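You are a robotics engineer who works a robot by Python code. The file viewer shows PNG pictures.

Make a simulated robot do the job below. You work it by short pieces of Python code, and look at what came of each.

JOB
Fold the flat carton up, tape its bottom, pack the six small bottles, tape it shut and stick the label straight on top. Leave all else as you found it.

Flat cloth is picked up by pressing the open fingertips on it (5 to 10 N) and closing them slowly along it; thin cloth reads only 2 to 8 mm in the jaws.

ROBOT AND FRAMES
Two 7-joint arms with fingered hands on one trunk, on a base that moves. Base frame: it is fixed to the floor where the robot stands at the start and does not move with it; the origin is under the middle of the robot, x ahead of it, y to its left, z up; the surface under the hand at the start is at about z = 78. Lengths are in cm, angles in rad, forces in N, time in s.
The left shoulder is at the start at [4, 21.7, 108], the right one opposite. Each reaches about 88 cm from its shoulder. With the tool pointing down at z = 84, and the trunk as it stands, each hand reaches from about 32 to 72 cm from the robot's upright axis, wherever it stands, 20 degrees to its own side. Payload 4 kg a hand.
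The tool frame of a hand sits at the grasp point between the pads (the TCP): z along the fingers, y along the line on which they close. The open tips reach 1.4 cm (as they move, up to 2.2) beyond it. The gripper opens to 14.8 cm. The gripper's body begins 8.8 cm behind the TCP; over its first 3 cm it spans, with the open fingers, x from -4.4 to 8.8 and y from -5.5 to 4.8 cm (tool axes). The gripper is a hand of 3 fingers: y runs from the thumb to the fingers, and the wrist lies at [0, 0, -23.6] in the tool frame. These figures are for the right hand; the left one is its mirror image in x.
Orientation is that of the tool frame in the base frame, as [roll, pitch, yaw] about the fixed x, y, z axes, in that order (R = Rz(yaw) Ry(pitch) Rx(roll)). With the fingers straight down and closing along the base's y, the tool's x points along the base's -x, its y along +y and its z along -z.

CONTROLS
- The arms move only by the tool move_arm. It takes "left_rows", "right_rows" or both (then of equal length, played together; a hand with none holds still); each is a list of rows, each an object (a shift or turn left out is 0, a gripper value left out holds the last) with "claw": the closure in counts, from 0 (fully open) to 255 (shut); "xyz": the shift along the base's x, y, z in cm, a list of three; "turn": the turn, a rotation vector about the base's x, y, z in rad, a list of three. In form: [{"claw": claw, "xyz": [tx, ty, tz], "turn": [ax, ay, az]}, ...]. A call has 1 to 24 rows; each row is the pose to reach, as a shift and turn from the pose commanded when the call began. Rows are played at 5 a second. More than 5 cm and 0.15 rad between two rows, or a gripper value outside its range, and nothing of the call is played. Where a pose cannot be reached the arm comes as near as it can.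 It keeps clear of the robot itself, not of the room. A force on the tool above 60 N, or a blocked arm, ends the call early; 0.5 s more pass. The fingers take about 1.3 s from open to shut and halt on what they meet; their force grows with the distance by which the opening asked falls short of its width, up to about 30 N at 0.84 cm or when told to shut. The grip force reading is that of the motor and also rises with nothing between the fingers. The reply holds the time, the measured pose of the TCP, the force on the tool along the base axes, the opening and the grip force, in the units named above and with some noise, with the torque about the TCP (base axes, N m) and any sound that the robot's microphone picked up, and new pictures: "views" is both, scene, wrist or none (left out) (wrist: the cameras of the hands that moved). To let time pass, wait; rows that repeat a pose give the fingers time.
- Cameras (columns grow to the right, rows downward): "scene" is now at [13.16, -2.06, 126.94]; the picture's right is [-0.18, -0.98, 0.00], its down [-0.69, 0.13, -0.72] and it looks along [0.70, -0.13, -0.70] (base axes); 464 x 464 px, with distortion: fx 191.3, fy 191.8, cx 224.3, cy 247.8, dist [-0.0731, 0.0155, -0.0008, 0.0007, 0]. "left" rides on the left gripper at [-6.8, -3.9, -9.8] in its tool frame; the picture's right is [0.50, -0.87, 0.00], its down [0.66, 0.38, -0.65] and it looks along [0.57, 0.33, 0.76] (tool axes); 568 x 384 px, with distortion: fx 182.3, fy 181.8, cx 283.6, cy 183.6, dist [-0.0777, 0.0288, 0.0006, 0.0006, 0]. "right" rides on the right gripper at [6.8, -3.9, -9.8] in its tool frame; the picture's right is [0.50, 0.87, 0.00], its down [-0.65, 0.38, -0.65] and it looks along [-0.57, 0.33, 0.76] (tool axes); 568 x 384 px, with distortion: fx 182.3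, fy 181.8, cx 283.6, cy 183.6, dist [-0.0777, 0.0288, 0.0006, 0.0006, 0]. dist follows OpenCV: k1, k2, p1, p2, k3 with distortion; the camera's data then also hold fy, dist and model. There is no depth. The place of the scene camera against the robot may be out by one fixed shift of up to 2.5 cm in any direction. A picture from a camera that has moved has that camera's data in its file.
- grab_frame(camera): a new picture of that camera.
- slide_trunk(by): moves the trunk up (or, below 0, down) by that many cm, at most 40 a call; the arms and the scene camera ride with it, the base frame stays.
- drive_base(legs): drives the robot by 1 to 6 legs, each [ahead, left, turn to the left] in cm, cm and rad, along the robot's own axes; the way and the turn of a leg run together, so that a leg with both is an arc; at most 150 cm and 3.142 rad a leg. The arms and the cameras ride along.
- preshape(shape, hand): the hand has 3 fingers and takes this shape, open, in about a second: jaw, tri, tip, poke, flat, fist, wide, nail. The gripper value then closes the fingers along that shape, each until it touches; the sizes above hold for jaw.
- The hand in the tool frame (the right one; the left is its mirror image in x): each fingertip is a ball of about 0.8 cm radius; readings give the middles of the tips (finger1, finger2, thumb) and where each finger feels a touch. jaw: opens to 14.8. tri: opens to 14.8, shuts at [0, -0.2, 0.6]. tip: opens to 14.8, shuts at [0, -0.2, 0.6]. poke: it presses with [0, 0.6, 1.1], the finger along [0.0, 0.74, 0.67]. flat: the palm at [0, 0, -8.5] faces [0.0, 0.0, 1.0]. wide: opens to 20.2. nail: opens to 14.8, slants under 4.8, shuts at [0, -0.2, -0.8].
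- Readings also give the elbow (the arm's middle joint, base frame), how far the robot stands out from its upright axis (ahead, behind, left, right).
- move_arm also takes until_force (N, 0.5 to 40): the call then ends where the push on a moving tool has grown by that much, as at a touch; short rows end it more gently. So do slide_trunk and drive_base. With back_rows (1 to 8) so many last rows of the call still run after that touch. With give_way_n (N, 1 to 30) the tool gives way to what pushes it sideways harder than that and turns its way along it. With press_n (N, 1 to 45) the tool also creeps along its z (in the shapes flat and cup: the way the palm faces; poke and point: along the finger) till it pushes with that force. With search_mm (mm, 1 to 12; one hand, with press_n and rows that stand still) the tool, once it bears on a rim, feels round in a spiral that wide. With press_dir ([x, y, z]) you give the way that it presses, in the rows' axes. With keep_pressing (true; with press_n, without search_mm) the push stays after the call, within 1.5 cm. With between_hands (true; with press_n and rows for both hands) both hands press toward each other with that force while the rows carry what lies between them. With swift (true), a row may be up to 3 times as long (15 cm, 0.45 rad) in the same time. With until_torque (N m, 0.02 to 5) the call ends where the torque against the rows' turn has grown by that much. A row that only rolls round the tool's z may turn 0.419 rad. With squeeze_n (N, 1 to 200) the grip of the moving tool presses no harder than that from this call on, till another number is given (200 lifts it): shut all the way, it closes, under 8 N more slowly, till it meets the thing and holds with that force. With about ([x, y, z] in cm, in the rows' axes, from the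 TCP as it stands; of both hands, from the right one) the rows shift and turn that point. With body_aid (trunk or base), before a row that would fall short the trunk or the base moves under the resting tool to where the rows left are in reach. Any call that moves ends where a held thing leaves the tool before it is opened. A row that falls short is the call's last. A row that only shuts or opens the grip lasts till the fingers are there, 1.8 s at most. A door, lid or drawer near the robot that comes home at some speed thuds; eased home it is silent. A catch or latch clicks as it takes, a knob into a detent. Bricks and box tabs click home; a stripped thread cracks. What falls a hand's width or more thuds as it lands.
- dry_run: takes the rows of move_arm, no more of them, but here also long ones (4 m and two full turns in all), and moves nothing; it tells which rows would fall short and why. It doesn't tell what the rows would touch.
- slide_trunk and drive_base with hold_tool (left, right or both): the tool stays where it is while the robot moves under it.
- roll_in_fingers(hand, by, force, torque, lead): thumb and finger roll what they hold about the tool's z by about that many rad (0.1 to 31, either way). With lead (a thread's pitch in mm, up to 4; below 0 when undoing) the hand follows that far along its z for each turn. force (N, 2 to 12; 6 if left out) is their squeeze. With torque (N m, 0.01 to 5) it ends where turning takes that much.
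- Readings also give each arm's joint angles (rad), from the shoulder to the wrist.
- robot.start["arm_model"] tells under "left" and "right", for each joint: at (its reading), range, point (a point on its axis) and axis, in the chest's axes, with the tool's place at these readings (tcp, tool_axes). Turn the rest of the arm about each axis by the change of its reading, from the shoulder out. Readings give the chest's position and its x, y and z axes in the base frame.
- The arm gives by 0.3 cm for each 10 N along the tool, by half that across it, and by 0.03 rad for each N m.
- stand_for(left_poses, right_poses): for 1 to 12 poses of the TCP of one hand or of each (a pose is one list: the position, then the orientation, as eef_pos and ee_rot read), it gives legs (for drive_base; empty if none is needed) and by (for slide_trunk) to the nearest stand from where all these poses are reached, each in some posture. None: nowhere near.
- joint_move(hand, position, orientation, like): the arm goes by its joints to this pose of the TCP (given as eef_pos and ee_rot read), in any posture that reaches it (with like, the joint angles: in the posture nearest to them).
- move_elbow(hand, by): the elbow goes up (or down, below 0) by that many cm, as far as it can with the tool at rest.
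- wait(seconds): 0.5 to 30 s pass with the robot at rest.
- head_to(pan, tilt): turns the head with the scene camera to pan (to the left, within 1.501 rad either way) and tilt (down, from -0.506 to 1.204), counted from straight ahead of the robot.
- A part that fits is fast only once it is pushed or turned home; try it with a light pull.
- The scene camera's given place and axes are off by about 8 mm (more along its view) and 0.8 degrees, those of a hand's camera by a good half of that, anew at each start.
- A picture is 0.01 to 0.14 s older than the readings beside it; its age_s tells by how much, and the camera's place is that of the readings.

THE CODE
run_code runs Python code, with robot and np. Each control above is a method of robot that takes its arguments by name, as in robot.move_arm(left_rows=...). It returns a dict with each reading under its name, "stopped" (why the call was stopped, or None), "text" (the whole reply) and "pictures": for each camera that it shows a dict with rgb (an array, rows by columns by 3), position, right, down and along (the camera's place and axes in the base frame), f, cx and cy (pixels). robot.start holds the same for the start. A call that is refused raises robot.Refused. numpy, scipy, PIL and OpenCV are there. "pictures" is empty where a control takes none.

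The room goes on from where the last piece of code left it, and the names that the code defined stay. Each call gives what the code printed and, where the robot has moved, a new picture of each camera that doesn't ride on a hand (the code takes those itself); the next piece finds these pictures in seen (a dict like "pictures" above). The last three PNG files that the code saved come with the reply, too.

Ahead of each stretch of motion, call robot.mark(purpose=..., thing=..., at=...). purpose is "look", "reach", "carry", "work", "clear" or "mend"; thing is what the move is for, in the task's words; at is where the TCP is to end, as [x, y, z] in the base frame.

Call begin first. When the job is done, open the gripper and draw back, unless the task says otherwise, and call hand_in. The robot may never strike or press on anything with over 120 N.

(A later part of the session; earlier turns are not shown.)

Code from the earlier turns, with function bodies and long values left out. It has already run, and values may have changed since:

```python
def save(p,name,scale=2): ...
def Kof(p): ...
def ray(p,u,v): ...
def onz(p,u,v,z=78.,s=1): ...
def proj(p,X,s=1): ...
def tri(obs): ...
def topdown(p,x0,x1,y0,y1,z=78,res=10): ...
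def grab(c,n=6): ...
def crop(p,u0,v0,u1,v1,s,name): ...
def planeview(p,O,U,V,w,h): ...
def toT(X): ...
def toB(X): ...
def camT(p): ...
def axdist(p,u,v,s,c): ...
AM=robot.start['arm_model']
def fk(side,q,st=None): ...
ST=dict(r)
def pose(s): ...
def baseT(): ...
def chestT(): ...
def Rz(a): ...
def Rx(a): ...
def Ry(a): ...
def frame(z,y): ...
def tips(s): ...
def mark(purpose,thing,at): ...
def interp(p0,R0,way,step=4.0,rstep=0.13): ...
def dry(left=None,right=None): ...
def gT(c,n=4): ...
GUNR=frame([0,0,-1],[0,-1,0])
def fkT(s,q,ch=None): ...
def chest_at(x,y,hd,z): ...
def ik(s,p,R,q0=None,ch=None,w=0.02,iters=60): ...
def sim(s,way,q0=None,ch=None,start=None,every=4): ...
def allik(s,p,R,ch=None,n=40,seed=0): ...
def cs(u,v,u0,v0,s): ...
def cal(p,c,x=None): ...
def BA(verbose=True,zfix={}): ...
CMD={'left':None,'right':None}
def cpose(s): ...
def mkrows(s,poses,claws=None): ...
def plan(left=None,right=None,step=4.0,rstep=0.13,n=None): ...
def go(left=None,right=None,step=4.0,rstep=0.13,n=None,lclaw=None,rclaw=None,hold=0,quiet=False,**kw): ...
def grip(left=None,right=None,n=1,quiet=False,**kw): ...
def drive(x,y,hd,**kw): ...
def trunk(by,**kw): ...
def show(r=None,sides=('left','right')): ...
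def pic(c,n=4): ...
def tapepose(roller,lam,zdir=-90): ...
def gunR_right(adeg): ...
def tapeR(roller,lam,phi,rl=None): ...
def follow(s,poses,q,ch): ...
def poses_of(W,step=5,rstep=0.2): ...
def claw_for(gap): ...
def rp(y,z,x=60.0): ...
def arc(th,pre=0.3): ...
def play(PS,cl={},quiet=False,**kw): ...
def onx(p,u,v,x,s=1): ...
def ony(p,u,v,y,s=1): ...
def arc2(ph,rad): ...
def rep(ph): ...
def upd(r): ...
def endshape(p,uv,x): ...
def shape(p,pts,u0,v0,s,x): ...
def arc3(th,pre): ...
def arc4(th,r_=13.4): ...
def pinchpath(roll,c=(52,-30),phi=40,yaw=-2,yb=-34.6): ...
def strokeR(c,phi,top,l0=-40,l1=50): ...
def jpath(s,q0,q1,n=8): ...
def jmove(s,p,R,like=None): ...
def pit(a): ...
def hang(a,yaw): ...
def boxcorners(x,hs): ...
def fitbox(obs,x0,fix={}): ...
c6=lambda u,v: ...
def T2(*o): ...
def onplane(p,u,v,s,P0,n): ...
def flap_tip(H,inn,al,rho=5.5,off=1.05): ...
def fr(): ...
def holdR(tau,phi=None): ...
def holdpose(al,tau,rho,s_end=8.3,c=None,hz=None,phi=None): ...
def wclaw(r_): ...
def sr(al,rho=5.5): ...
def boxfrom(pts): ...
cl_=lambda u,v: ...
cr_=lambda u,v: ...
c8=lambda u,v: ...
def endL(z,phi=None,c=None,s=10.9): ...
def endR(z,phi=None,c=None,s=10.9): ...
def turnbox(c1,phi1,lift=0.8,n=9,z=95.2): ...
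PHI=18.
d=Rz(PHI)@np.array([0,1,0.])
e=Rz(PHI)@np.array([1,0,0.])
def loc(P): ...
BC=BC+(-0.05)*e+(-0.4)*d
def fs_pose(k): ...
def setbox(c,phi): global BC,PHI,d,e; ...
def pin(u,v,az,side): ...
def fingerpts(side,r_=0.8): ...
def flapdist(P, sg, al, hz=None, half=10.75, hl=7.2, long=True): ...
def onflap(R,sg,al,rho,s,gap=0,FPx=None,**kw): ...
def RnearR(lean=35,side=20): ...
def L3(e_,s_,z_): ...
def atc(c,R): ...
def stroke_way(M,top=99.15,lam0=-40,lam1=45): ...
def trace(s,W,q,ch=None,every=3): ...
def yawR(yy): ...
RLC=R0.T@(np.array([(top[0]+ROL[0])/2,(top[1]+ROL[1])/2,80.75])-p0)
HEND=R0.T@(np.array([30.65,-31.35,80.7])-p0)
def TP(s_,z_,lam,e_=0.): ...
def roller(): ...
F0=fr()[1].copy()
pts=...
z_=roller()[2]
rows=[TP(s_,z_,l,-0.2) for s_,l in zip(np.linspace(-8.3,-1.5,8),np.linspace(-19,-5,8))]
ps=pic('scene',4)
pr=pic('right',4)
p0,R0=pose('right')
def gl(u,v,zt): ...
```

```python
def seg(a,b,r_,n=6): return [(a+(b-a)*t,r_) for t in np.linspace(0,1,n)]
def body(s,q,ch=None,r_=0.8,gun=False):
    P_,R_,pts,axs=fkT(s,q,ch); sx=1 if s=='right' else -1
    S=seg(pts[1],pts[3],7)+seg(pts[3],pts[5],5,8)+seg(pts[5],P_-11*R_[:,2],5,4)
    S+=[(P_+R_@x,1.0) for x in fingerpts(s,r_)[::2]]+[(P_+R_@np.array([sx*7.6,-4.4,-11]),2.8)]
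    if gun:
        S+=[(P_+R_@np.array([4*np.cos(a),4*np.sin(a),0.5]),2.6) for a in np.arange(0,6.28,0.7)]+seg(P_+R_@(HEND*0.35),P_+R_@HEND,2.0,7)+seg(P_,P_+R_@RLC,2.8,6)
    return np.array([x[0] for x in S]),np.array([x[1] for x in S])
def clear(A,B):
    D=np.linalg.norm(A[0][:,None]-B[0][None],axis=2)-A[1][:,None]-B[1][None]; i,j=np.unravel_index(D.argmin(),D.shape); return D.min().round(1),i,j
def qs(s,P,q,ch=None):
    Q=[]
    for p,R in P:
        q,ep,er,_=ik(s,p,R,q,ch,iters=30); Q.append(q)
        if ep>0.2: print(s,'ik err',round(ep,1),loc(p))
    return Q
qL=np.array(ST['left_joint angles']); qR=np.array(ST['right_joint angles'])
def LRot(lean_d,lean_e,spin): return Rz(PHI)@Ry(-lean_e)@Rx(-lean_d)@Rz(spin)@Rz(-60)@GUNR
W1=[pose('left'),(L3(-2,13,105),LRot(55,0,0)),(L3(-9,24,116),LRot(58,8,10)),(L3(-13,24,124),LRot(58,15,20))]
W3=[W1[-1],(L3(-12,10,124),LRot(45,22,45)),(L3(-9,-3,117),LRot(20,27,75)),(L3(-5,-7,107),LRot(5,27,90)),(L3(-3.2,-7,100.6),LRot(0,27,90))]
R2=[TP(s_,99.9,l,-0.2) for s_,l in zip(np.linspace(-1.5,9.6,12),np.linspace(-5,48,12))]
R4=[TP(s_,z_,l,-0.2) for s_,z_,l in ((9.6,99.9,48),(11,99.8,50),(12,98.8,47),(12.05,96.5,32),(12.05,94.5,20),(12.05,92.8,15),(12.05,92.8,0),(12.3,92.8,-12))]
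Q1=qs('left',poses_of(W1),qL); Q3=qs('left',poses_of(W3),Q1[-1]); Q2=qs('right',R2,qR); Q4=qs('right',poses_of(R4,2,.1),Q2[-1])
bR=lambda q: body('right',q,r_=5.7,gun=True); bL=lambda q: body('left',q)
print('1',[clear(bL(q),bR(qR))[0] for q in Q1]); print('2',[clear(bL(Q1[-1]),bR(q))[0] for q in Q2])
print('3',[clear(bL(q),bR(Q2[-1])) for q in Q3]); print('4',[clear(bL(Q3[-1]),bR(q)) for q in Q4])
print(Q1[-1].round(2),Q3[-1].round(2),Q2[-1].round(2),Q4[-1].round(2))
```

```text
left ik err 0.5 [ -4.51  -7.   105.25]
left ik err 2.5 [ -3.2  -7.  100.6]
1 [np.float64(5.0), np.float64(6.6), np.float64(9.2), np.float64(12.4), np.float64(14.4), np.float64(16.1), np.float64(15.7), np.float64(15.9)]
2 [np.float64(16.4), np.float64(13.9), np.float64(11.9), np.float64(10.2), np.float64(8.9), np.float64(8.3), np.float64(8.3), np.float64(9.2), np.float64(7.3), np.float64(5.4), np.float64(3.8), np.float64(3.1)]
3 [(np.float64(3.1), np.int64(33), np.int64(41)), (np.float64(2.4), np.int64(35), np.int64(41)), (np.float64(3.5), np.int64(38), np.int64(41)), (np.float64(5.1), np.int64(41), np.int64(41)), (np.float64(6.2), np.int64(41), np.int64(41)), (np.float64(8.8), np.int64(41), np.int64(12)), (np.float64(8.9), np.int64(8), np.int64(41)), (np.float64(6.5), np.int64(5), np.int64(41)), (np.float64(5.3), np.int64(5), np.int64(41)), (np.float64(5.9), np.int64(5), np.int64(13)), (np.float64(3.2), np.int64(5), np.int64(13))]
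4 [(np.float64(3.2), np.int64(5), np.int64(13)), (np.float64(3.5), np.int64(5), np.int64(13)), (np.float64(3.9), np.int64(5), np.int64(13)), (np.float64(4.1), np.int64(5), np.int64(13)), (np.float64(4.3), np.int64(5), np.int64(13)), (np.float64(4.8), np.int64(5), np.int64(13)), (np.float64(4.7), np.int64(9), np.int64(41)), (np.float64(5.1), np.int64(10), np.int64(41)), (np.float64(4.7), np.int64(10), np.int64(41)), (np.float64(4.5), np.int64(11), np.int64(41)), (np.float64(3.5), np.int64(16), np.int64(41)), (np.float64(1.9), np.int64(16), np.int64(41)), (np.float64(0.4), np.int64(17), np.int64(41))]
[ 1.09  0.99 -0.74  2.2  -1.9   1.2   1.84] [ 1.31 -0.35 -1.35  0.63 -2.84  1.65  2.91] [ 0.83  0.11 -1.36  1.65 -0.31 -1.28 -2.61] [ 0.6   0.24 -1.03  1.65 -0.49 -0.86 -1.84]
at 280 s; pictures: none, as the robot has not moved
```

```python
rgL=np.array(AM['left']['range']); res=[]
BR4=[bR(q) for q in Q4[::2]+[Q4[-1]]]
for ld in (0,10,20):
  for le in (10,18,26):
    for sp in (-60,-90,-130):
      for s_ in (-5,-7.5):
        W3=[(L3(-13,27,125),LRot(58,12,-15)),(L3(-12,10,125),LRot(45,le,sp*0.45)),(L3(-8,s_+3,117),LRot(ld+12,le,sp*.8)),(L3(-4,s_,107),LRot(ld,le,sp)),(L3(-2.5,s_,100.6),LRot(ld,le,sp))]
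        q=Q1[-1]; ok=True; mm=9; cm=99
        for p,R in poses_of(W3,7,.3):
            q,ep,er,pts=ik('left',p,R,q,None,iters=30)
            if ep>0.2: ok=False;break
            mm=min(mm,np.min(np.minimum(q-rgL[:,0],rgL[:,1]-q))); cm=min(cm,clear(bL(q),BR4[0])[0])
        if ok:
            b=bL(q); res.append((min(clear(b,B)[0] for B in BR4),cm,round(mm,2),ld,le,sp,s_,q.round(2),pts[3].round(0)))
res.sort(key=lambda t:-min(t[0],t[1],t[2]*15))
for t in res[:12]: print(t)
```

```text
(np.float64(1.2), np.float64(3.1), np.float64(0.05), 20, 10, -130, -7.5, array([ 1.42, -0.35, -1.58,  0.27, -1.92,  1.25, -1.19]), array([ 39., -22., 126.]))
(np.float64(1.0), np.float64(3.2), np.float64(0.04), 10, 26, -60, -7.5, array([ 1.42, -0.37, -1.69,  0.5 , -2.34,  1.3 ,  0.4 ]), array([ 38., -22., 126.]))
(np.float64(1.3), np.float64(3.3), np.float64(0.04), 20, 10, -60, -7.5, array([ 1.42, -0.36, -1.56,  0.25, -1.94,  1.25,  0.02]), array([ 38., -22., 126.]))
(np.float64(1.3), np.float64(3.2), np.float64(0.04), 20, 10, -90, -7.5, array([ 1.42, -0.36, -1.57,  0.25, -1.93,  1.25, -0.51]), array([ 38., -22., 126.]))
(np.float64(1.0), np.float64(3.1), np.float64(0.03), 10, 26, -90, -7.5, array([ 1.44, -0.37, -1.77,  0.5 , -2.25,  1.27, -0.1 ]), array([ 38., -22., 126.]))
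(np.float64(1.0), np.float64(3.2), np.float64(0.03), 10, 26, -130, -7.5, array([ 1.46, -0.37, -1.86,  0.5 , -2.14,  1.24, -0.78]), array([ 38., -22., 127.]))
(np.float64(0.3), np.float64(0.9), np.float64(0.23), 20, 10, -60, -5, array([ 1.4 , -0.17, -1.52,  0.63, -2.09,  1.29,  0.22]), array([ 41., -15., 125.]))
(np.float64(0.3), np.float64(1.1), np.float64(0.23), 20, 10, -90, -5, array([ 1.42, -0.17, -1.58,  0.63, -2.03,  1.26, -0.3 ]), array([ 41., -15., 126.]))
(np.float64(0.3), np.float64(1.3), np.float64(0.23), 20, 10, -130, -5, array([ 1.44, -0.17, -1.64,  0.63, -1.95,  1.23, -0.98]), array([ 41., -15., 126.]))
(np.float64(0.2), np.float64(3.3), np.float64(0.11), 10, 18, -60, -5, array([ 1.44, -0.29, -1.66,  0.54, -2.21,  1.37,  0.29]), array([ 39., -20., 126.]))
(np.float64(0.2), np.float64(3.2), np.float64(0.11), 10, 18, -90, -5, array([ 1.46, -0.29, -1.72,  0.54, -2.13,  1.34, -0.22]), array([ 40., -20., 127.]))
(np.float64(0.2), np.float64(3.3), np.float64(0.11), 10, 18, -130, -5, array([ 1.48, -0.29, -1.8 ,  0.54, -2.05,  1.31, -0.9 ]), array([ 40., -20., 127.]))
at 280 s; pictures: none, as the robot has not moved
```

```python
rgR=np.array(AM['right']['range'])
def marg(s,q): rg=np.array(AM[s]['range']); return round(float(np.min(np.minimum(q-rg[:,0],rg[:,1]-q))),2)
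for st in ((2.1,-35,0),(2.1,-38,0),(1.5,-34,-7)):
    ch=chest_at(*st,131)
    q0=ik('right',*pose('right'),qR,ch)[0]; Q2=qs('right',R2,q0,ch); Q4=qs('right',poses_of(R4,2,.1),Q2[-1],ch)
    BR4=[body('right',q,ch,5.7,True) for q in Q4[::2]+[Q4[-1]]]
    print(st,'right margin',min(marg('right',q) for q in Q2+Q4),Q2[-1].round(2),Q4[-1].round(2))
    for ld,le,sp,s_ in ((5,10,-70,-6),(10,15,-70,-7),(0,18,-70,-5.5),(10,5,-70,-6.5)):
        W3=[(L3(-13,27,125),LRot(58,12,-15)),(L3(-12,10,125),LRot(45,le,sp*0.45)),(L3(-8,s_+3,117),LRot(ld+12,le,sp*.8)),(L3(-3.5,s_,107),LRot(ld,le,sp)),(L3(-1.5,s_,100.6),LRot(ld,le,sp))]
        Q=qs('left',poses_of(W3,7,.3),Q1[-1],ch); b=body('left',Q[-1],ch)
        print('   ',ld,le,s_,min(marg('left',q) for q in Q),min(clear(body('left',q,ch),BR4[0])[0] for q in Q),[clear(b,B)[0] for B in BR4],Q[-1].round(2))
```

```text
(2.1, -35, 0) right margin 0.28 [ 0.85 -0.08 -1.39  1.45 -0.33 -1.28 -2.58] [ 0.64  0.07 -1.09  1.52 -0.54 -0.92 -1.79]
left ik err 0.3 [ -1.5  -6.  100.6]
    5 10 -6 0.1 3.3 [np.float64(6.6), np.float64(7.6), np.float64(7.4), np.float64(5.9), np.float64(5.7), np.float64(4.0), np.float64(2.4), np.float64(2.4)] [ 1.45 -0.31 -1.66  0.25 -2.07  1.5  -0.24]
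    10 15 -7 0.25 3.2 [np.float64(4.4), np.float64(5.0), np.float64(4.4), np.float64(3.7), np.float64(4.2), np.float64(3.9), np.float64(2.7), np.float64(2.7)] [ 1.44 -0.15 -1.61  0.63 -2.19  1.4   0.03]
    0 18 -5.5 0.14 3.2 [np.float64(6.6), np.float64(7.6), np.float64(7.2), np.float64(6.0), np.float64(5.9), np.float64(4.2), np.float64(2.5), np.float64(2.5)] [ 1.46 -0.27 -1.73  0.46 -2.23  1.52 -0.01]
left ik err 0.7 [ -1.5  -6.5 100.6]
    10 5 -6.5 0.12 3.3 [np.float64(6.7), np.float64(7.6), np.float64(6.4), np.float64(4.9), np.float64(5.0), np.float64(3.7), np.float64(2.3), np.float64(2.3)] [ 1.46 -0.28 -1.7   0.22 -1.87  1.47 -0.31]
(2.1, -38, 0) right margin 0.19 [ 0.86 -0.16 -1.4   1.34 -0.35 -1.27 -2.56] [ 0.66  0.   -1.11  1.44 -0.57 -0.94 -1.76]
    5 10 -6 0.24 3.3 [np.float64(6.1), np.float64(6.9), np.float64(6.2), np.float64(5.1), np.float64(5.4), np.float64(4.3), np.float64(2.7), np.float64(2.7)] [ 1.45 -0.17 -1.62  0.47 -2.14  1.53 -0.16]
    10 15 -7 0.36 3.2 [np.float64(3.5), np.float64(4.2), np.float64(3.8), np.float64(3.2), np.float64(3.9), np.float64(3.8), np.float64(2.7), np.float64(2.7)] [ 1.43 -0.04 -1.59  0.77 -2.24  1.43  0.06]
    0 18 -5.5 0.27 3.2 [np.float64(5.5), np.float64(6.3), np.float64(5.9), np.float64(5.3), np.float64(5.5), np.float64(4.2), np.float64(2.5), np.float64(2.5)] [ 1.47 -0.13 -1.7   0.68 -2.29  1.54  0.06]
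    10 5 -6.5 0.17 3.3 [np.float64(6.5), np.float64(7.5), np.float64(6.8), np.float64(5.3), np.float64(5.2), np.float64(4.2), np.float64(2.8), np.float64(2.8)] [ 1.44 -0.23 -1.54  0.24 -2.04  1.52 -0.36]
(1.5, -34, -7) right margin 0.18 [ 0.88 -0.17 -1.45  1.35 -0.36 -1.18 -2.57] [ 0.68 -0.02 -1.13  1.4  -0.57 -0.81 -1.8 ]
    5 10 -6 0.34 3.3 [np.float64(3.6), np.float64(4.4), np.float64(4.3), np.float64(4.0), np.float64(4.7), np.float64(4.3), np.float64(2.7), np.float64(2.7)] [ 1.44 -0.06 -1.57  0.57 -2.23  1.57 -0.06]
    10 15 -7 0.34 1.7 [np.float64(1.7), np.float64(2.3), np.float64(2.4), np.float64(2.4), np.float64(3.5), np.float64(3.6), np.float64(2.7), np.float64(2.7)] [ 1.41  0.04 -1.53  0.82 -2.33  1.48  0.14]
    0 18 -5.5 0.33 3.2 [np.float64(3.6), np.float64(4.4), np.float64(4.2), np.float64(4.4), np.float64(4.9), np.float64(4.2), np.float64(2.5), np.float64(2.5)] [ 1.45 -0.05 -1.65  0.72 -2.37  1.6   0.11]
    10 5 -6.5 0.34 3.3 [np.float64(3.4), np.float64(4.2), np.float64(3.9), np.float64(3.4), np.float64(4.4), np.float64(4.2), np.float64(2.8), np.float64(2.8)] [ 1.43 -0.06 -1.49  0.49 -2.15  1.54 -0.16]
at 280 s; pictures: none, as the robot has not moved
```

```python
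W1=[(L3(-1,12,104),LRot(55,0,0)),(L3(-7,26,115),LRot(58,7,-8)),(L3(-10.5,34,124.5),LRot(58,12,-15))]
mark('clear','long flaps of the carton',W1[-1][0])
r=go(left=W1,step=4.6)
print(fr()[1]-F0,roller())
mark('reach','carton (to steady it)',pose('right')[0])
r=drive(2.1,-36,0,hold_tool='right'); print(roller(),toT(np.array(ST['right_ft_force']))-F0)
ps=pic('scene',4); crop(ps,130,130,290,290,6,'s.png')
```

```text
left off target by [-0.08  0.03 -0.88]
  > right_touch: [[4.18, 2.72, 0.58], [-4.84, 2.92, 0.54], [0.05, -5.31, 0.63]]
left p [ 48.01  -5.09 123.62] z [ 0.38 -0.76 -0.53] y [-0.89 -0.46  0.01] F [ 1.15 -0.35 -0.1 ] M [ 0.04 -0.02 -0.01] gap 0.0 grip 29.9
    q [ 0.97  1.26 -0.65  2.09 -1.51  1.17  0.87] elbow [ 17.42  27.94 125.73]
[-0.37 -0.45  7.44] [-0.17 -1.28 99.88]
base [  1.77 -35.96] 0.20053522829578832 None
[-0.11 -1.38 99.96] [-1.2  -0.26  7.59]
at 286 s; pictures: scene, s.png
```

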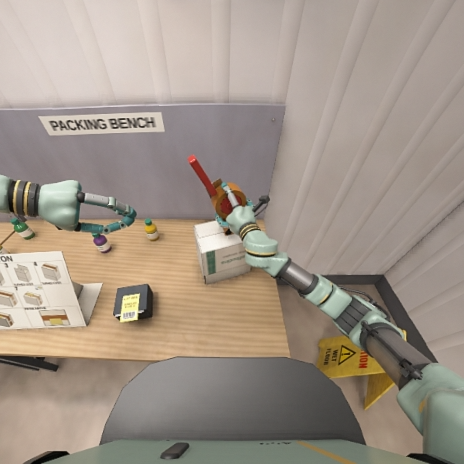

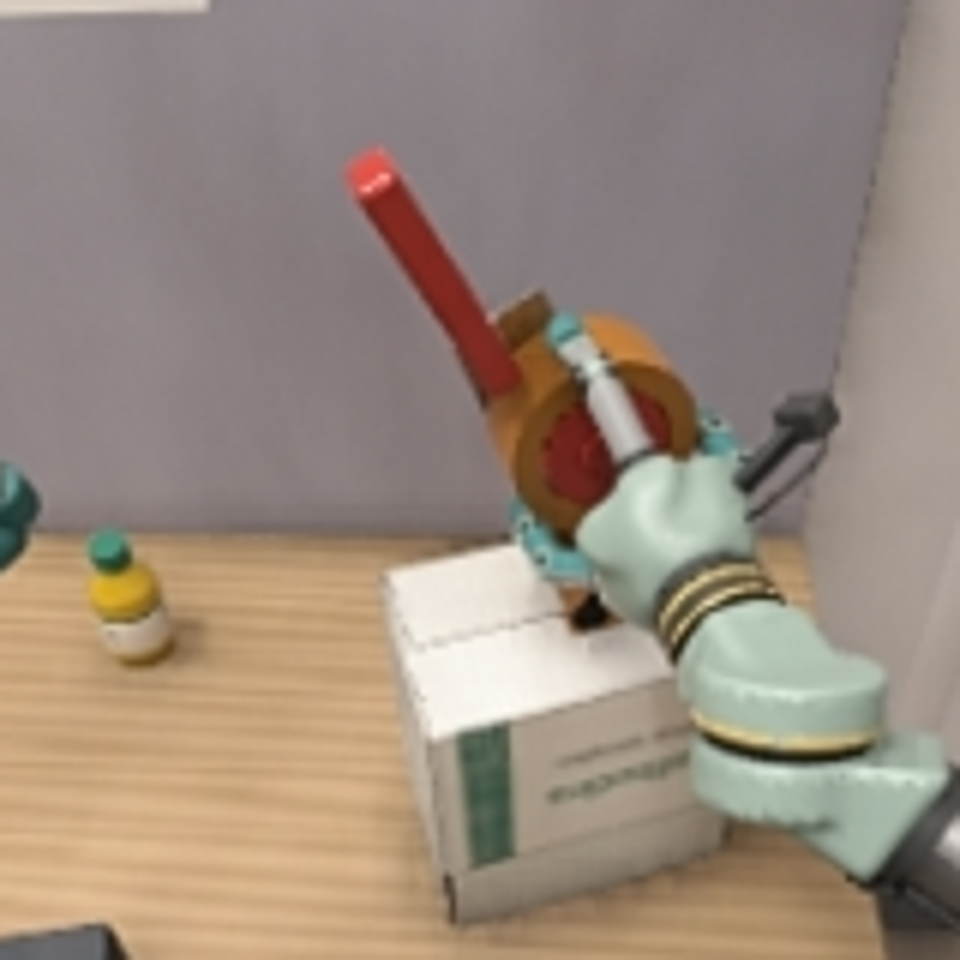

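```python
for uv in ((385,573),(412,650),(435,738)): print(loc(onz(ps,*cs(*uv,130,130,6)[:2],99.1,1)))
v=roller()
rows=[TP(s_,v[2],l,-0.2) for s_,l in zip(np.linspace(v[1],9.6,13)[1:],np.linspace(-5,48,13)[1:])]
mark('work','tape on the bottom of the carton',rows[-1][0])
r=play({'right':rows+[rows[-1]]*2},press_n=6,press_dir=[0,0,-1]); print(fr()[1]-F0,roller())
ps=pic('scene',4); pr=pic('right',4); save(pr,'r.png',2); crop(ps,130,150,290,310,6,'s.png')
```

```text
[ 6.25  9.49 99.1 ]
[-1.24  9.43 99.1 ]
[-8.58  9.82 99.1 ]
  > left_mean force: [0.16, -0.02, -0.08]
  > right_mean force: [-0.13, 0.34, -1.58]
  > right_touch: [[4.1, 2.78, 0.55], [-4.92, 2.97, 0.54], [0.03, -5.23, 0.61]]
  > heard: rip
right p [ 62.18 -16.14 108.86] z [ 0.94  0.33 -0.  ] y [ 0.31 -0.9  -0.31] F [-0.11 -0.49 -3.2 ] M [-0.22 -0.    0.  ] gap 9.64 grip 30.2
    q [ 0.87 -0.09 -1.4   1.46 -0.31 -1.31 -2.58] elbow [ 33.92 -51.23 108.1 ]
[-1.1   0.37  2.91] [ -0.29   9.43 100.36]
at 289 s; pictures: scene, r.png, s.png
```

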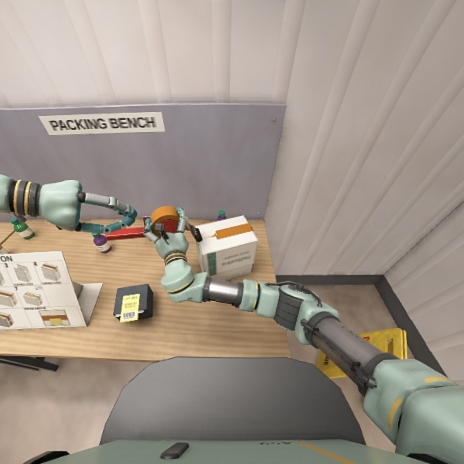

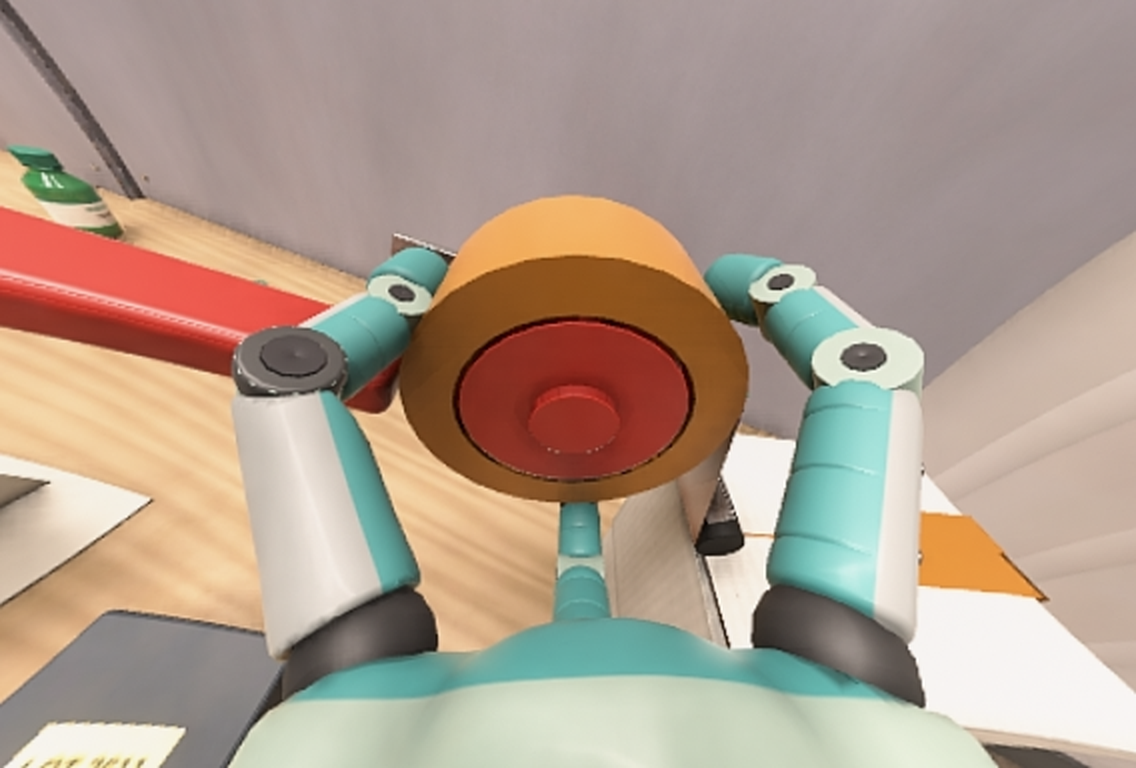

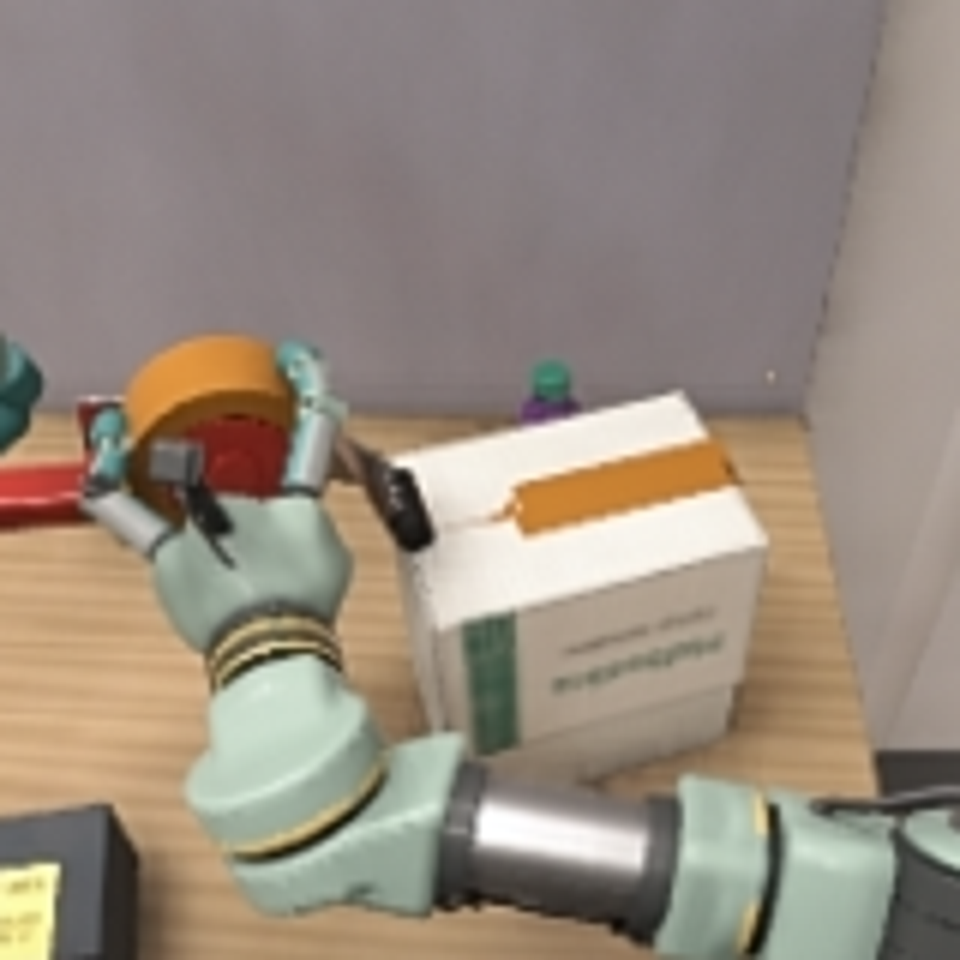

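```python
crop(ps,185,205,265,255,12,'s.png'); crop(pr,330,200,540,340,5,'c.png')
print('R cam')
for uv in ((706,556),(730,645),(925,514),(975,515),(1000,553),(1047,599),(925,586),(745,534),(773,536),(738,433),(1136,697)): print(uv,loc(onz(pr,*uv,99.1,2)))
print('scene')
for uv in ((437,630),(768,541),(683,390),(515,487),(525,537),(715,438),(738,483)): print(uv,loc(onz(ps,*cs(*uv,130,150,6)[:2],99.1,1)))
print(roller(), ST['right_ft_force'],ST['right_ft_torque'])
```

```text
R cam
(706, 556) [-2.63  9.9  99.1 ]
(730, 645) [-6.6   9.87 99.1 ]
(925, 514) [ 1.32 -8.02 99.1 ]
(975, 515) [  1.73 -12.64  99.1 ]
(1000, 553) [ -0.89 -11.64  99.1 ]
(1047, 599) [ -3.29 -11.74  99.1 ]
(925, 586) [-3.41 -3.66 99.1 ]
(745, 534) [-1.22  7.04 99.1 ]
(773, 536) [-1.21  5.2  99.1 ]
(738, 433) [ 6.58  4.56 99.1 ]
(1136, 697) [ -6.91 -10.75  99.1 ]
scene
(437, 630) [-9.43 10.01 99.1 ]
(768, 541) [ -8.94 -11.1   99.1 ]
(683, 390) [  6.21 -11.66  99.1 ]
(515, 487) [ 0.49  2.34 99.1 ]
(525, 537) [-3.96  3.04 99.1 ]
(715, 438) [  0.86 -11.78  99.1 ]
(738, 483) [ -3.63 -11.46  99.1 ]
[ -0.29   9.43 100.36] [0.0, -0.5, -3.2] [-0.21, -0.05, 0.0]
at 289 s; pictures: s.png, c.png
```

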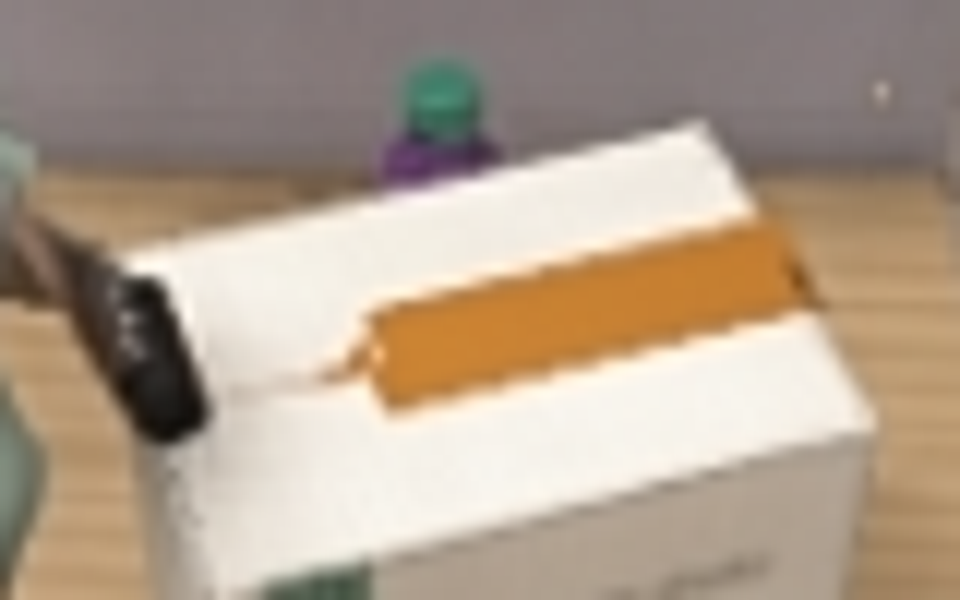

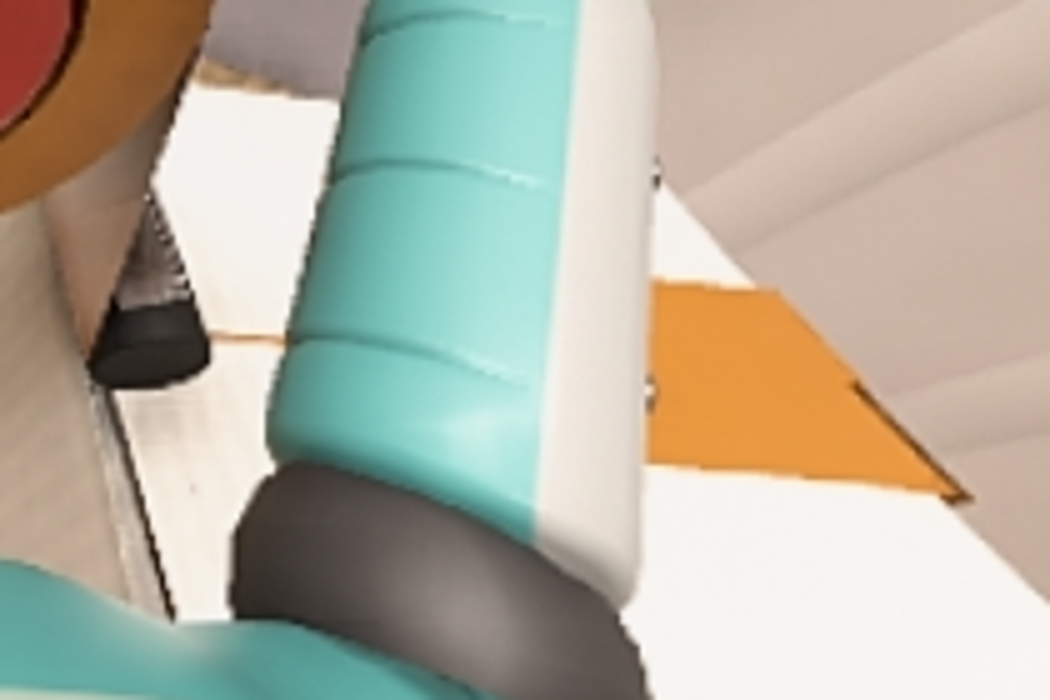

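```python
print('table corner',onz(ps,578,721,78.05,2),'bottle cap',onz(ps,443.5,426,89.4,2))
setbox(BC-1.15*e-0.85*d,PHI+1.0)
CMD['right']=None; v=roller(); print(v)
rows=[TP(v[1],v[2]+0.35,47,v[0])]+[TP(s_,v[2]+0.45,l,e_) for s_,l,e_ in zip(np.linspace(v[1],2.3,5)[1:],(45,43,41,40),np.linspace(v[0],-0.2,5)[1:])]
mark('mend','tape on the bottom of the carton',rows[-1][0])
r=play({'right':rows+[rows[-1]]*3}); F0=fr()[1].copy(); print(F0,roller())
ps=pic('scene',4); pr=pic('right',4); save(pr,'r.png',2); crop(ps,160,170,280,290,8,'s.png')
```

```text
table corner [ 28.24 -57.21  78.05] bottle cap [ 92.04 -33.39  89.4 ]
[  1.04  10.26 100.36]
  > left_mean force: [0.13, -0.02, 0.1]
  > right_mean force: [0.17, -0.11, -4.21]
  > right_touch: [[4.11, 2.77, 0.61], [-4.9, 3.03, 0.5], [0.0, -5.15, 0.64]]
right p [ 64.06 -25.39 110.83] z [ 0.94  0.34 -0.  ] y [ 0.3  -0.84 -0.45] F [-0.55 -0.19 -4.9 ] M [-0.1  0.   0. ] gap 9.64 grip 30.0
    q [ 0.87  0.16 -1.32  1.71 -0.24 -1.24 -2.53] elbow [ 34.35 -60.52 108.1 ]
[ 0.14 -0.14 -4.21] [ -0.23   2.35 100.95]
at 292 s; pictures: scene, r.png, s.png
```

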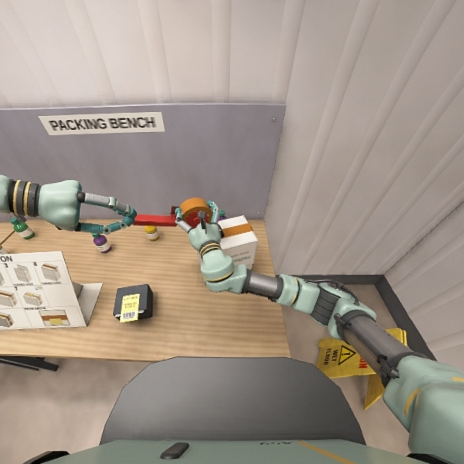

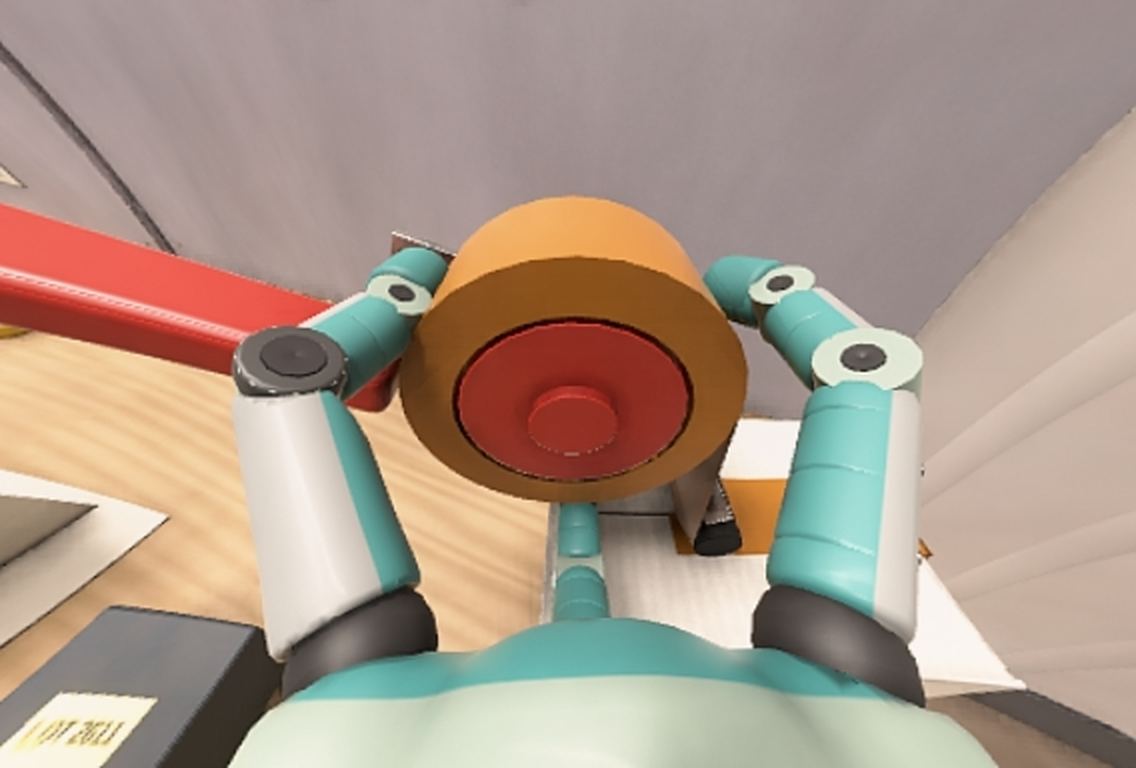

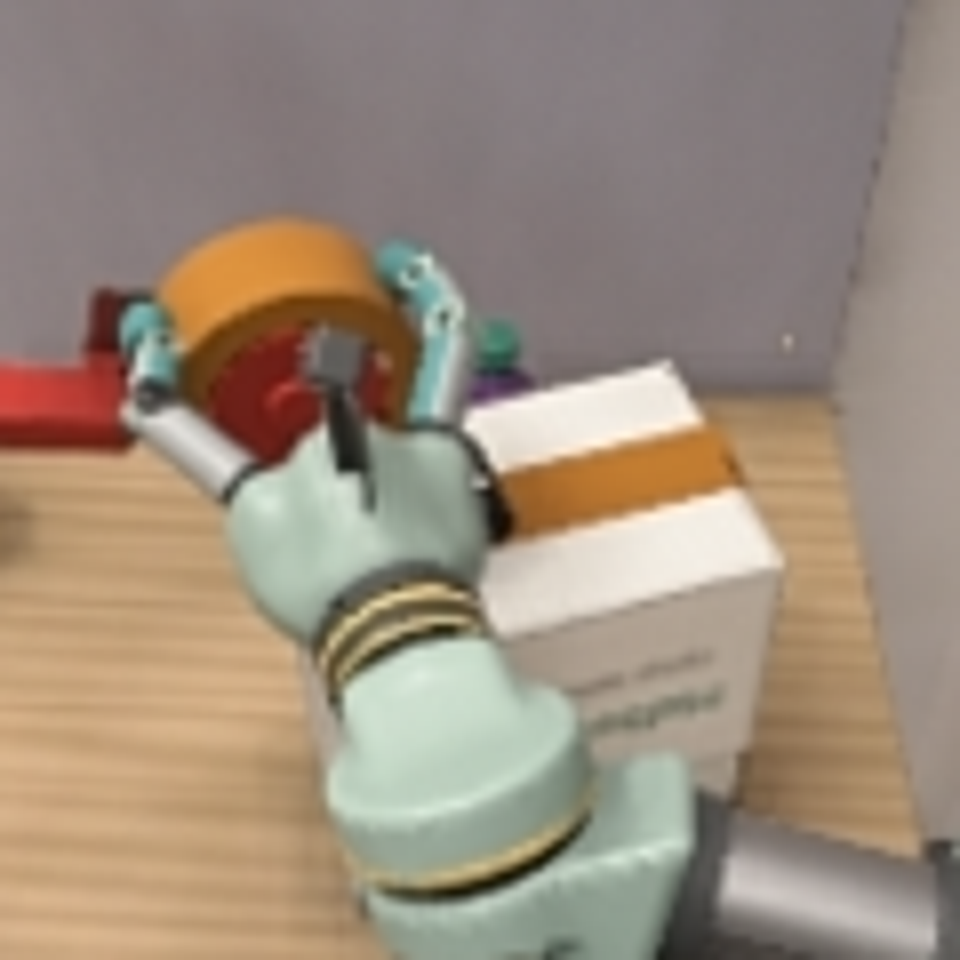

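```python
for uv in ((678,553),(672,516),(605,512),(545,615),(553,505),(1025,687)): print(uv,loc(onz(pr,*uv,99.1,2)))
rows=[TP(2.3,z_,40,-0.2) for z_ in (100.4,100.1,99.85,99.85,99.85,99.85)]
mark('work','tape on the bottom of the carton',TP(10,99.9,40)[0])
r=play({'right':rows}); print(fr()[1]-F0,roller())
```

```text
(678, 553) [-2.31  4.21 99.1 ]
(672, 516) [-0.14  4.08 99.1 ]
(605, 512) [ 0.07  8.06 99.1 ]
(545, 615) [-5.32 11.38 99.1 ]
(553, 505) [ 0.46 11.13 99.1 ]
(1025, 687) [ -7.74 -10.05  99.1 ]
  > left_mean force: [0.12, 0.03, 0.12]
  > right_mean force: [-0.29, 0.41, -0.96]
  > right_touch: [[4.26, 2.7, 0.7], [-4.76, 3.15, 0.54], [-0.04, -5.24, 0.57]]
right p [ 64.02 -25.56 109.91] z [ 0.94  0.34 -0.  ] y [ 0.3  -0.84 -0.44] F [-0.79 -0.34 -1.4 ] M [-0.3  -0.11  0.01] gap 9.67 grip 30.0
    q [ 0.86  0.16 -1.33  1.69 -0.27 -1.23 -2.52] elbow [ 34.02 -60.29 107.9 ]
[-0.34  0.61  3.25] [ -0.34   2.13 100.1 ]
at 293 s; pictures: scene
```

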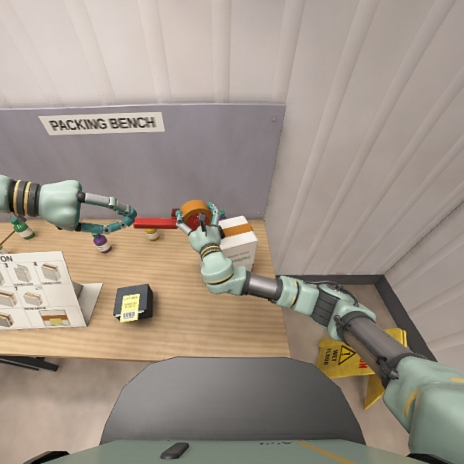

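```python
rows=[TP(2.4,99.35,40,-0.15)]*2+[TP(s_,99.35,40,-0.15) for s_ in np.linspace(2.4,9.9,11)[1:]]
r=play({'right':rows+[rows[-1]]*2}); print(fr()[1]-F0,roller())
ps=pic('scene',4); pr=pic('right',4); save(pr,'r.png',2); crop(ps,160,170,280,290,8,'s.png')
```

```text
> left_mean force: [-0.06, 0.05, -0.52]
  > right_mean force: [0.9, -0.53, 4.92]
  > right_touch: [[4.24, 2.71, 0.46], [-4.66, 2.95, 0.66], [0.02, -5.23, 0.55]]
  > heard: rip, rip, rip
right p [ 61.42 -18.29 109.58] z [0.94 0.34 0.  ] y [ 0.31 -0.85 -0.42] F [ 0.28 -0.57  5.4 ] M [-0.87 -0.24  0.  ] gap 9.71 grip 30.2
    q [ 0.83 -0.02 -1.36  1.57 -0.31 -1.3  -2.52] elbow [ 33.2  -53.87 106.77]
[ 0.62 -0.57  9.13] [-0.24  9.64 99.95]
at 296 s; pictures: scene, r.png, s.png
```

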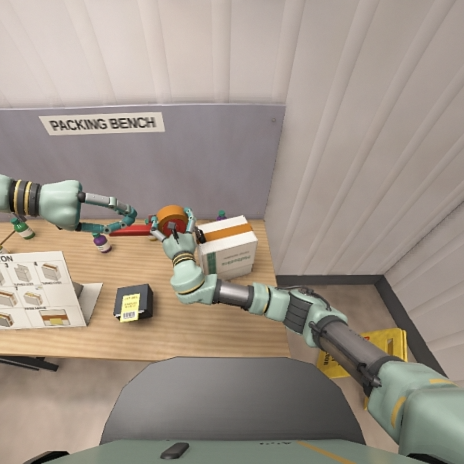

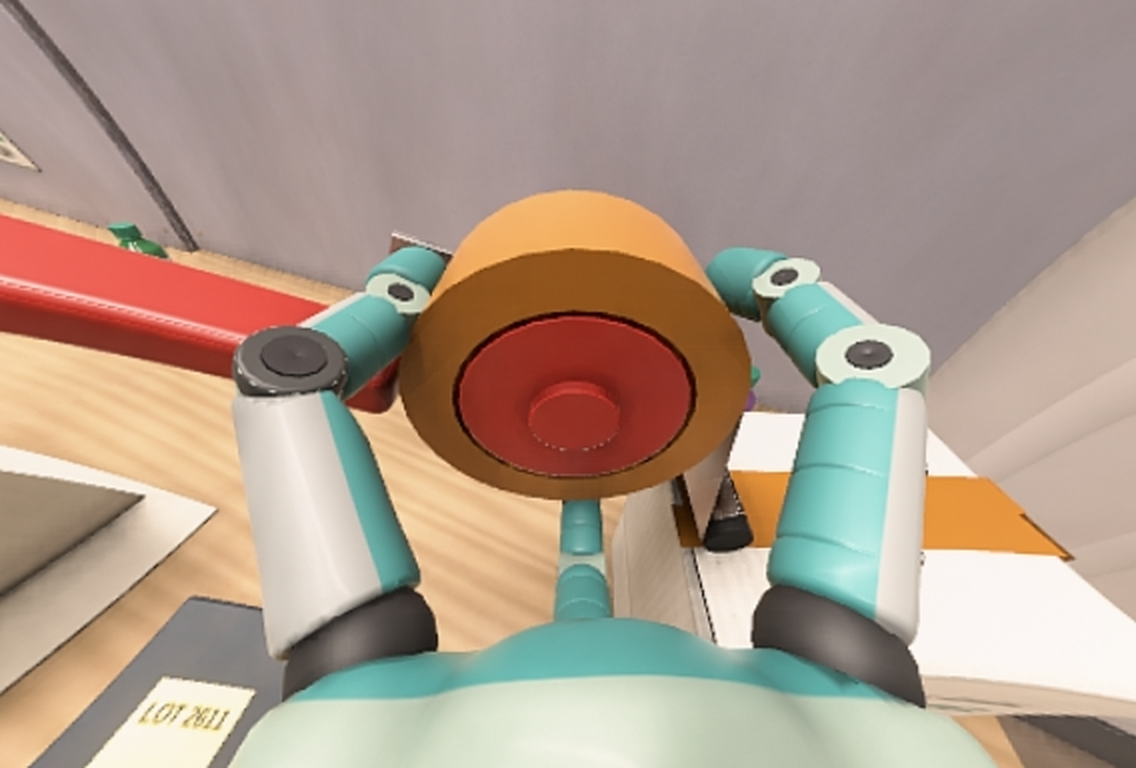

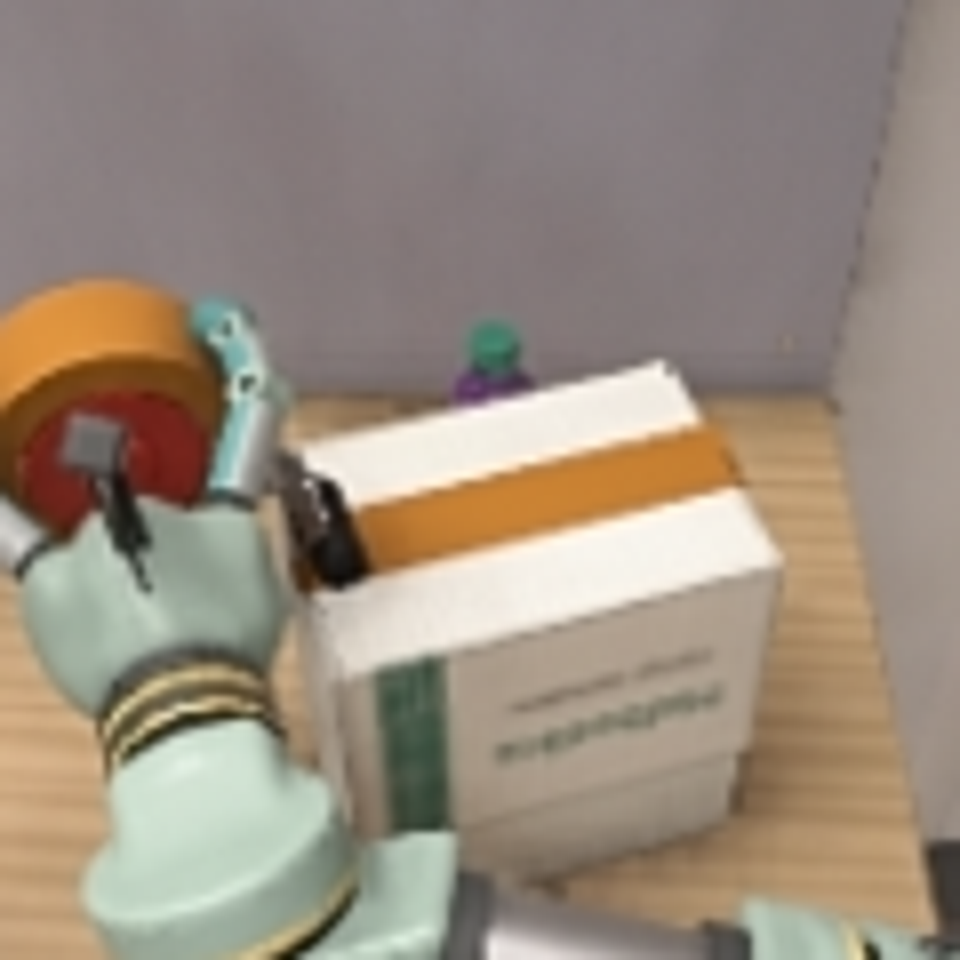

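```python
qL=np.array(ST['left_joint angles']); qR=np.array(ST['right_joint angles']); print(loc(pose('left')[0]))
ld,le,sp,s_=5,15,-70,-5.5
W3=[pose('left'),(L3(-11.5,20,127),LRot(54,13,-22)),(L3(-11,9,126),LRot(45,le,sp*0.5)),(L3(-7.5,s_+3,117),LRot(ld+12,le,sp*.8)),(L3(-3.5,s_,107),LRot(ld,le,sp)),(L3(-1.2,s_,101.0),LRot(ld,le,sp))]
Q3=qs('left',poses_of(W3,4,.2),qL); B0=bR(qR)
print([clear(bL(q),B0)[0] for q in Q3],min(marg('left',q) for q in Q3))
R4=[TP(s_,z_,l,-0.2) for s_,z_,l in ((9.6,99.9,40),(11,99.8,43),(12,98.8,42),(12.05,96.5,32),(12.05,94.5,22),(12.05,92.8,18),(12.05,92.8,0),(12.3,92.8,-12))]
Q4=qs('right',poses_of(R4,2,.1),qR); print([clear(bL(Q3[-1]),bR(q))[0] for q in Q4])
r=dry(left=W3[1:])
```

```text
[-11.37  27.43 123.66]
[np.float64(5.4), np.float64(3.7), np.float64(3.6), np.float64(3.1), np.float64(3.5), np.float64(4.9), np.float64(5.8), np.float64(7.5), np.float64(8.4), np.float64(9.2), np.float64(7.8), np.float64(6.2), np.float64(4.4), np.float64(3.1)] 0.22
[np.float64(3.2), np.float64(3.9), np.float64(4.6), np.float64(5.0), np.float64(4.8), np.float64(4.7), np.float64(5.1), np.float64(5.4), np.float64(4.9), np.float64(4.7), np.float64(3.7), np.float64(3.0), np.float64(2.3)]
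every row is in reach
left fingertips at the last pose, as now bent (base frame): [[75.8, -24.5, 100.3], [75.8, -25.4, 100.2], [76.6, -25.0, 100.6]]
at 296 s; pictures: scene
```

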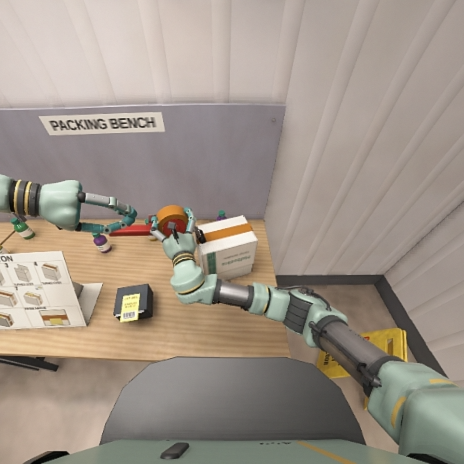

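```python
mark('reach','carton (to steady it)',W3[-1][0])
r=go(left=W3[1:],step=4.4,rstep=.14)
r=upd(robot.move_arm(left_rows=[{'xyz':[0,0,0]}]*6,press_n=15,press_dir=[0,0,-1],keep_pressing=True)); CMD['left']=None
show(r,['left','right']); print(fr()[0],fr()[1]-F0,roller(),[loc(t) for t in tips('left')])
ps=pic('scene',4); pr=pic('right',4); pl=pic('left',4); save(pr,'r.png',2); save(pl,'l.png',2); save(ps,'s.png',2)
```

```text
> right_touch: [[4.19, 2.71, 0.59], [-4.8, 2.89, 0.64], [-0.05, -5.17, 0.56]]
left p [ 68.91 -40.84 101.09] z [ 0.28  0.01 -0.96] y [-0.9   0.35 -0.26] F [-1.36 -0.62  3.7 ] M [-0.03  0.08 -0.01] gap 0.0 grip 29.8
    q [ 1.48 -0.14 -1.69  0.7  -2.21  1.5   0.1 ] elbow [ 41.35 -22.48 127.79]
  > left_mean force: [-1.45, -0.8, 11.01]
  > right_mean force: [1.14, -0.04, 6.29]
  > right_touch: [[4.17, 2.67, 0.58], [-4.76, 2.86, 0.62], [0.0, -5.19, 0.65]]
left p [ 68.97 -40.68 100.87] z [ 0.28  0.01 -0.96] y [-0.9   0.35 -0.26] F [-2.36 -0.51 15.  ] M [0.04 0.02 0.  ] gap 0.0 grip 29.8
    q [ 1.48 -0.15 -1.69  0.68 -2.21  1.49  0.09] elbow [ 41.26 -22.7  127.63]
right p [ 61.42 -18.52 109.62] z [0.94 0.34 0.01] y [ 0.31 -0.85 -0.42] F [0.65 0.16 7.4 ] M [-0.85 -0.35  0.13] gap 9.72 grip 30.2
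    q [ 0.83 -0.03 -1.36  1.56 -0.31 -1.3  -2.52] elbow [ 33.52 -53.78 107.39]
[-1.59 -0.47 11.01] [ 0.96 -0.14 10.5 ] [ -0.26   9.42 100.  ] [array([ -1.01,  -5.  , 100.29]), array([ -1.48,  -5.79, 100.16]), array([ -0.72,  -5.9 , 100.48])]
at 301 s; pictures: scene, r.png, l.png, s.png
```

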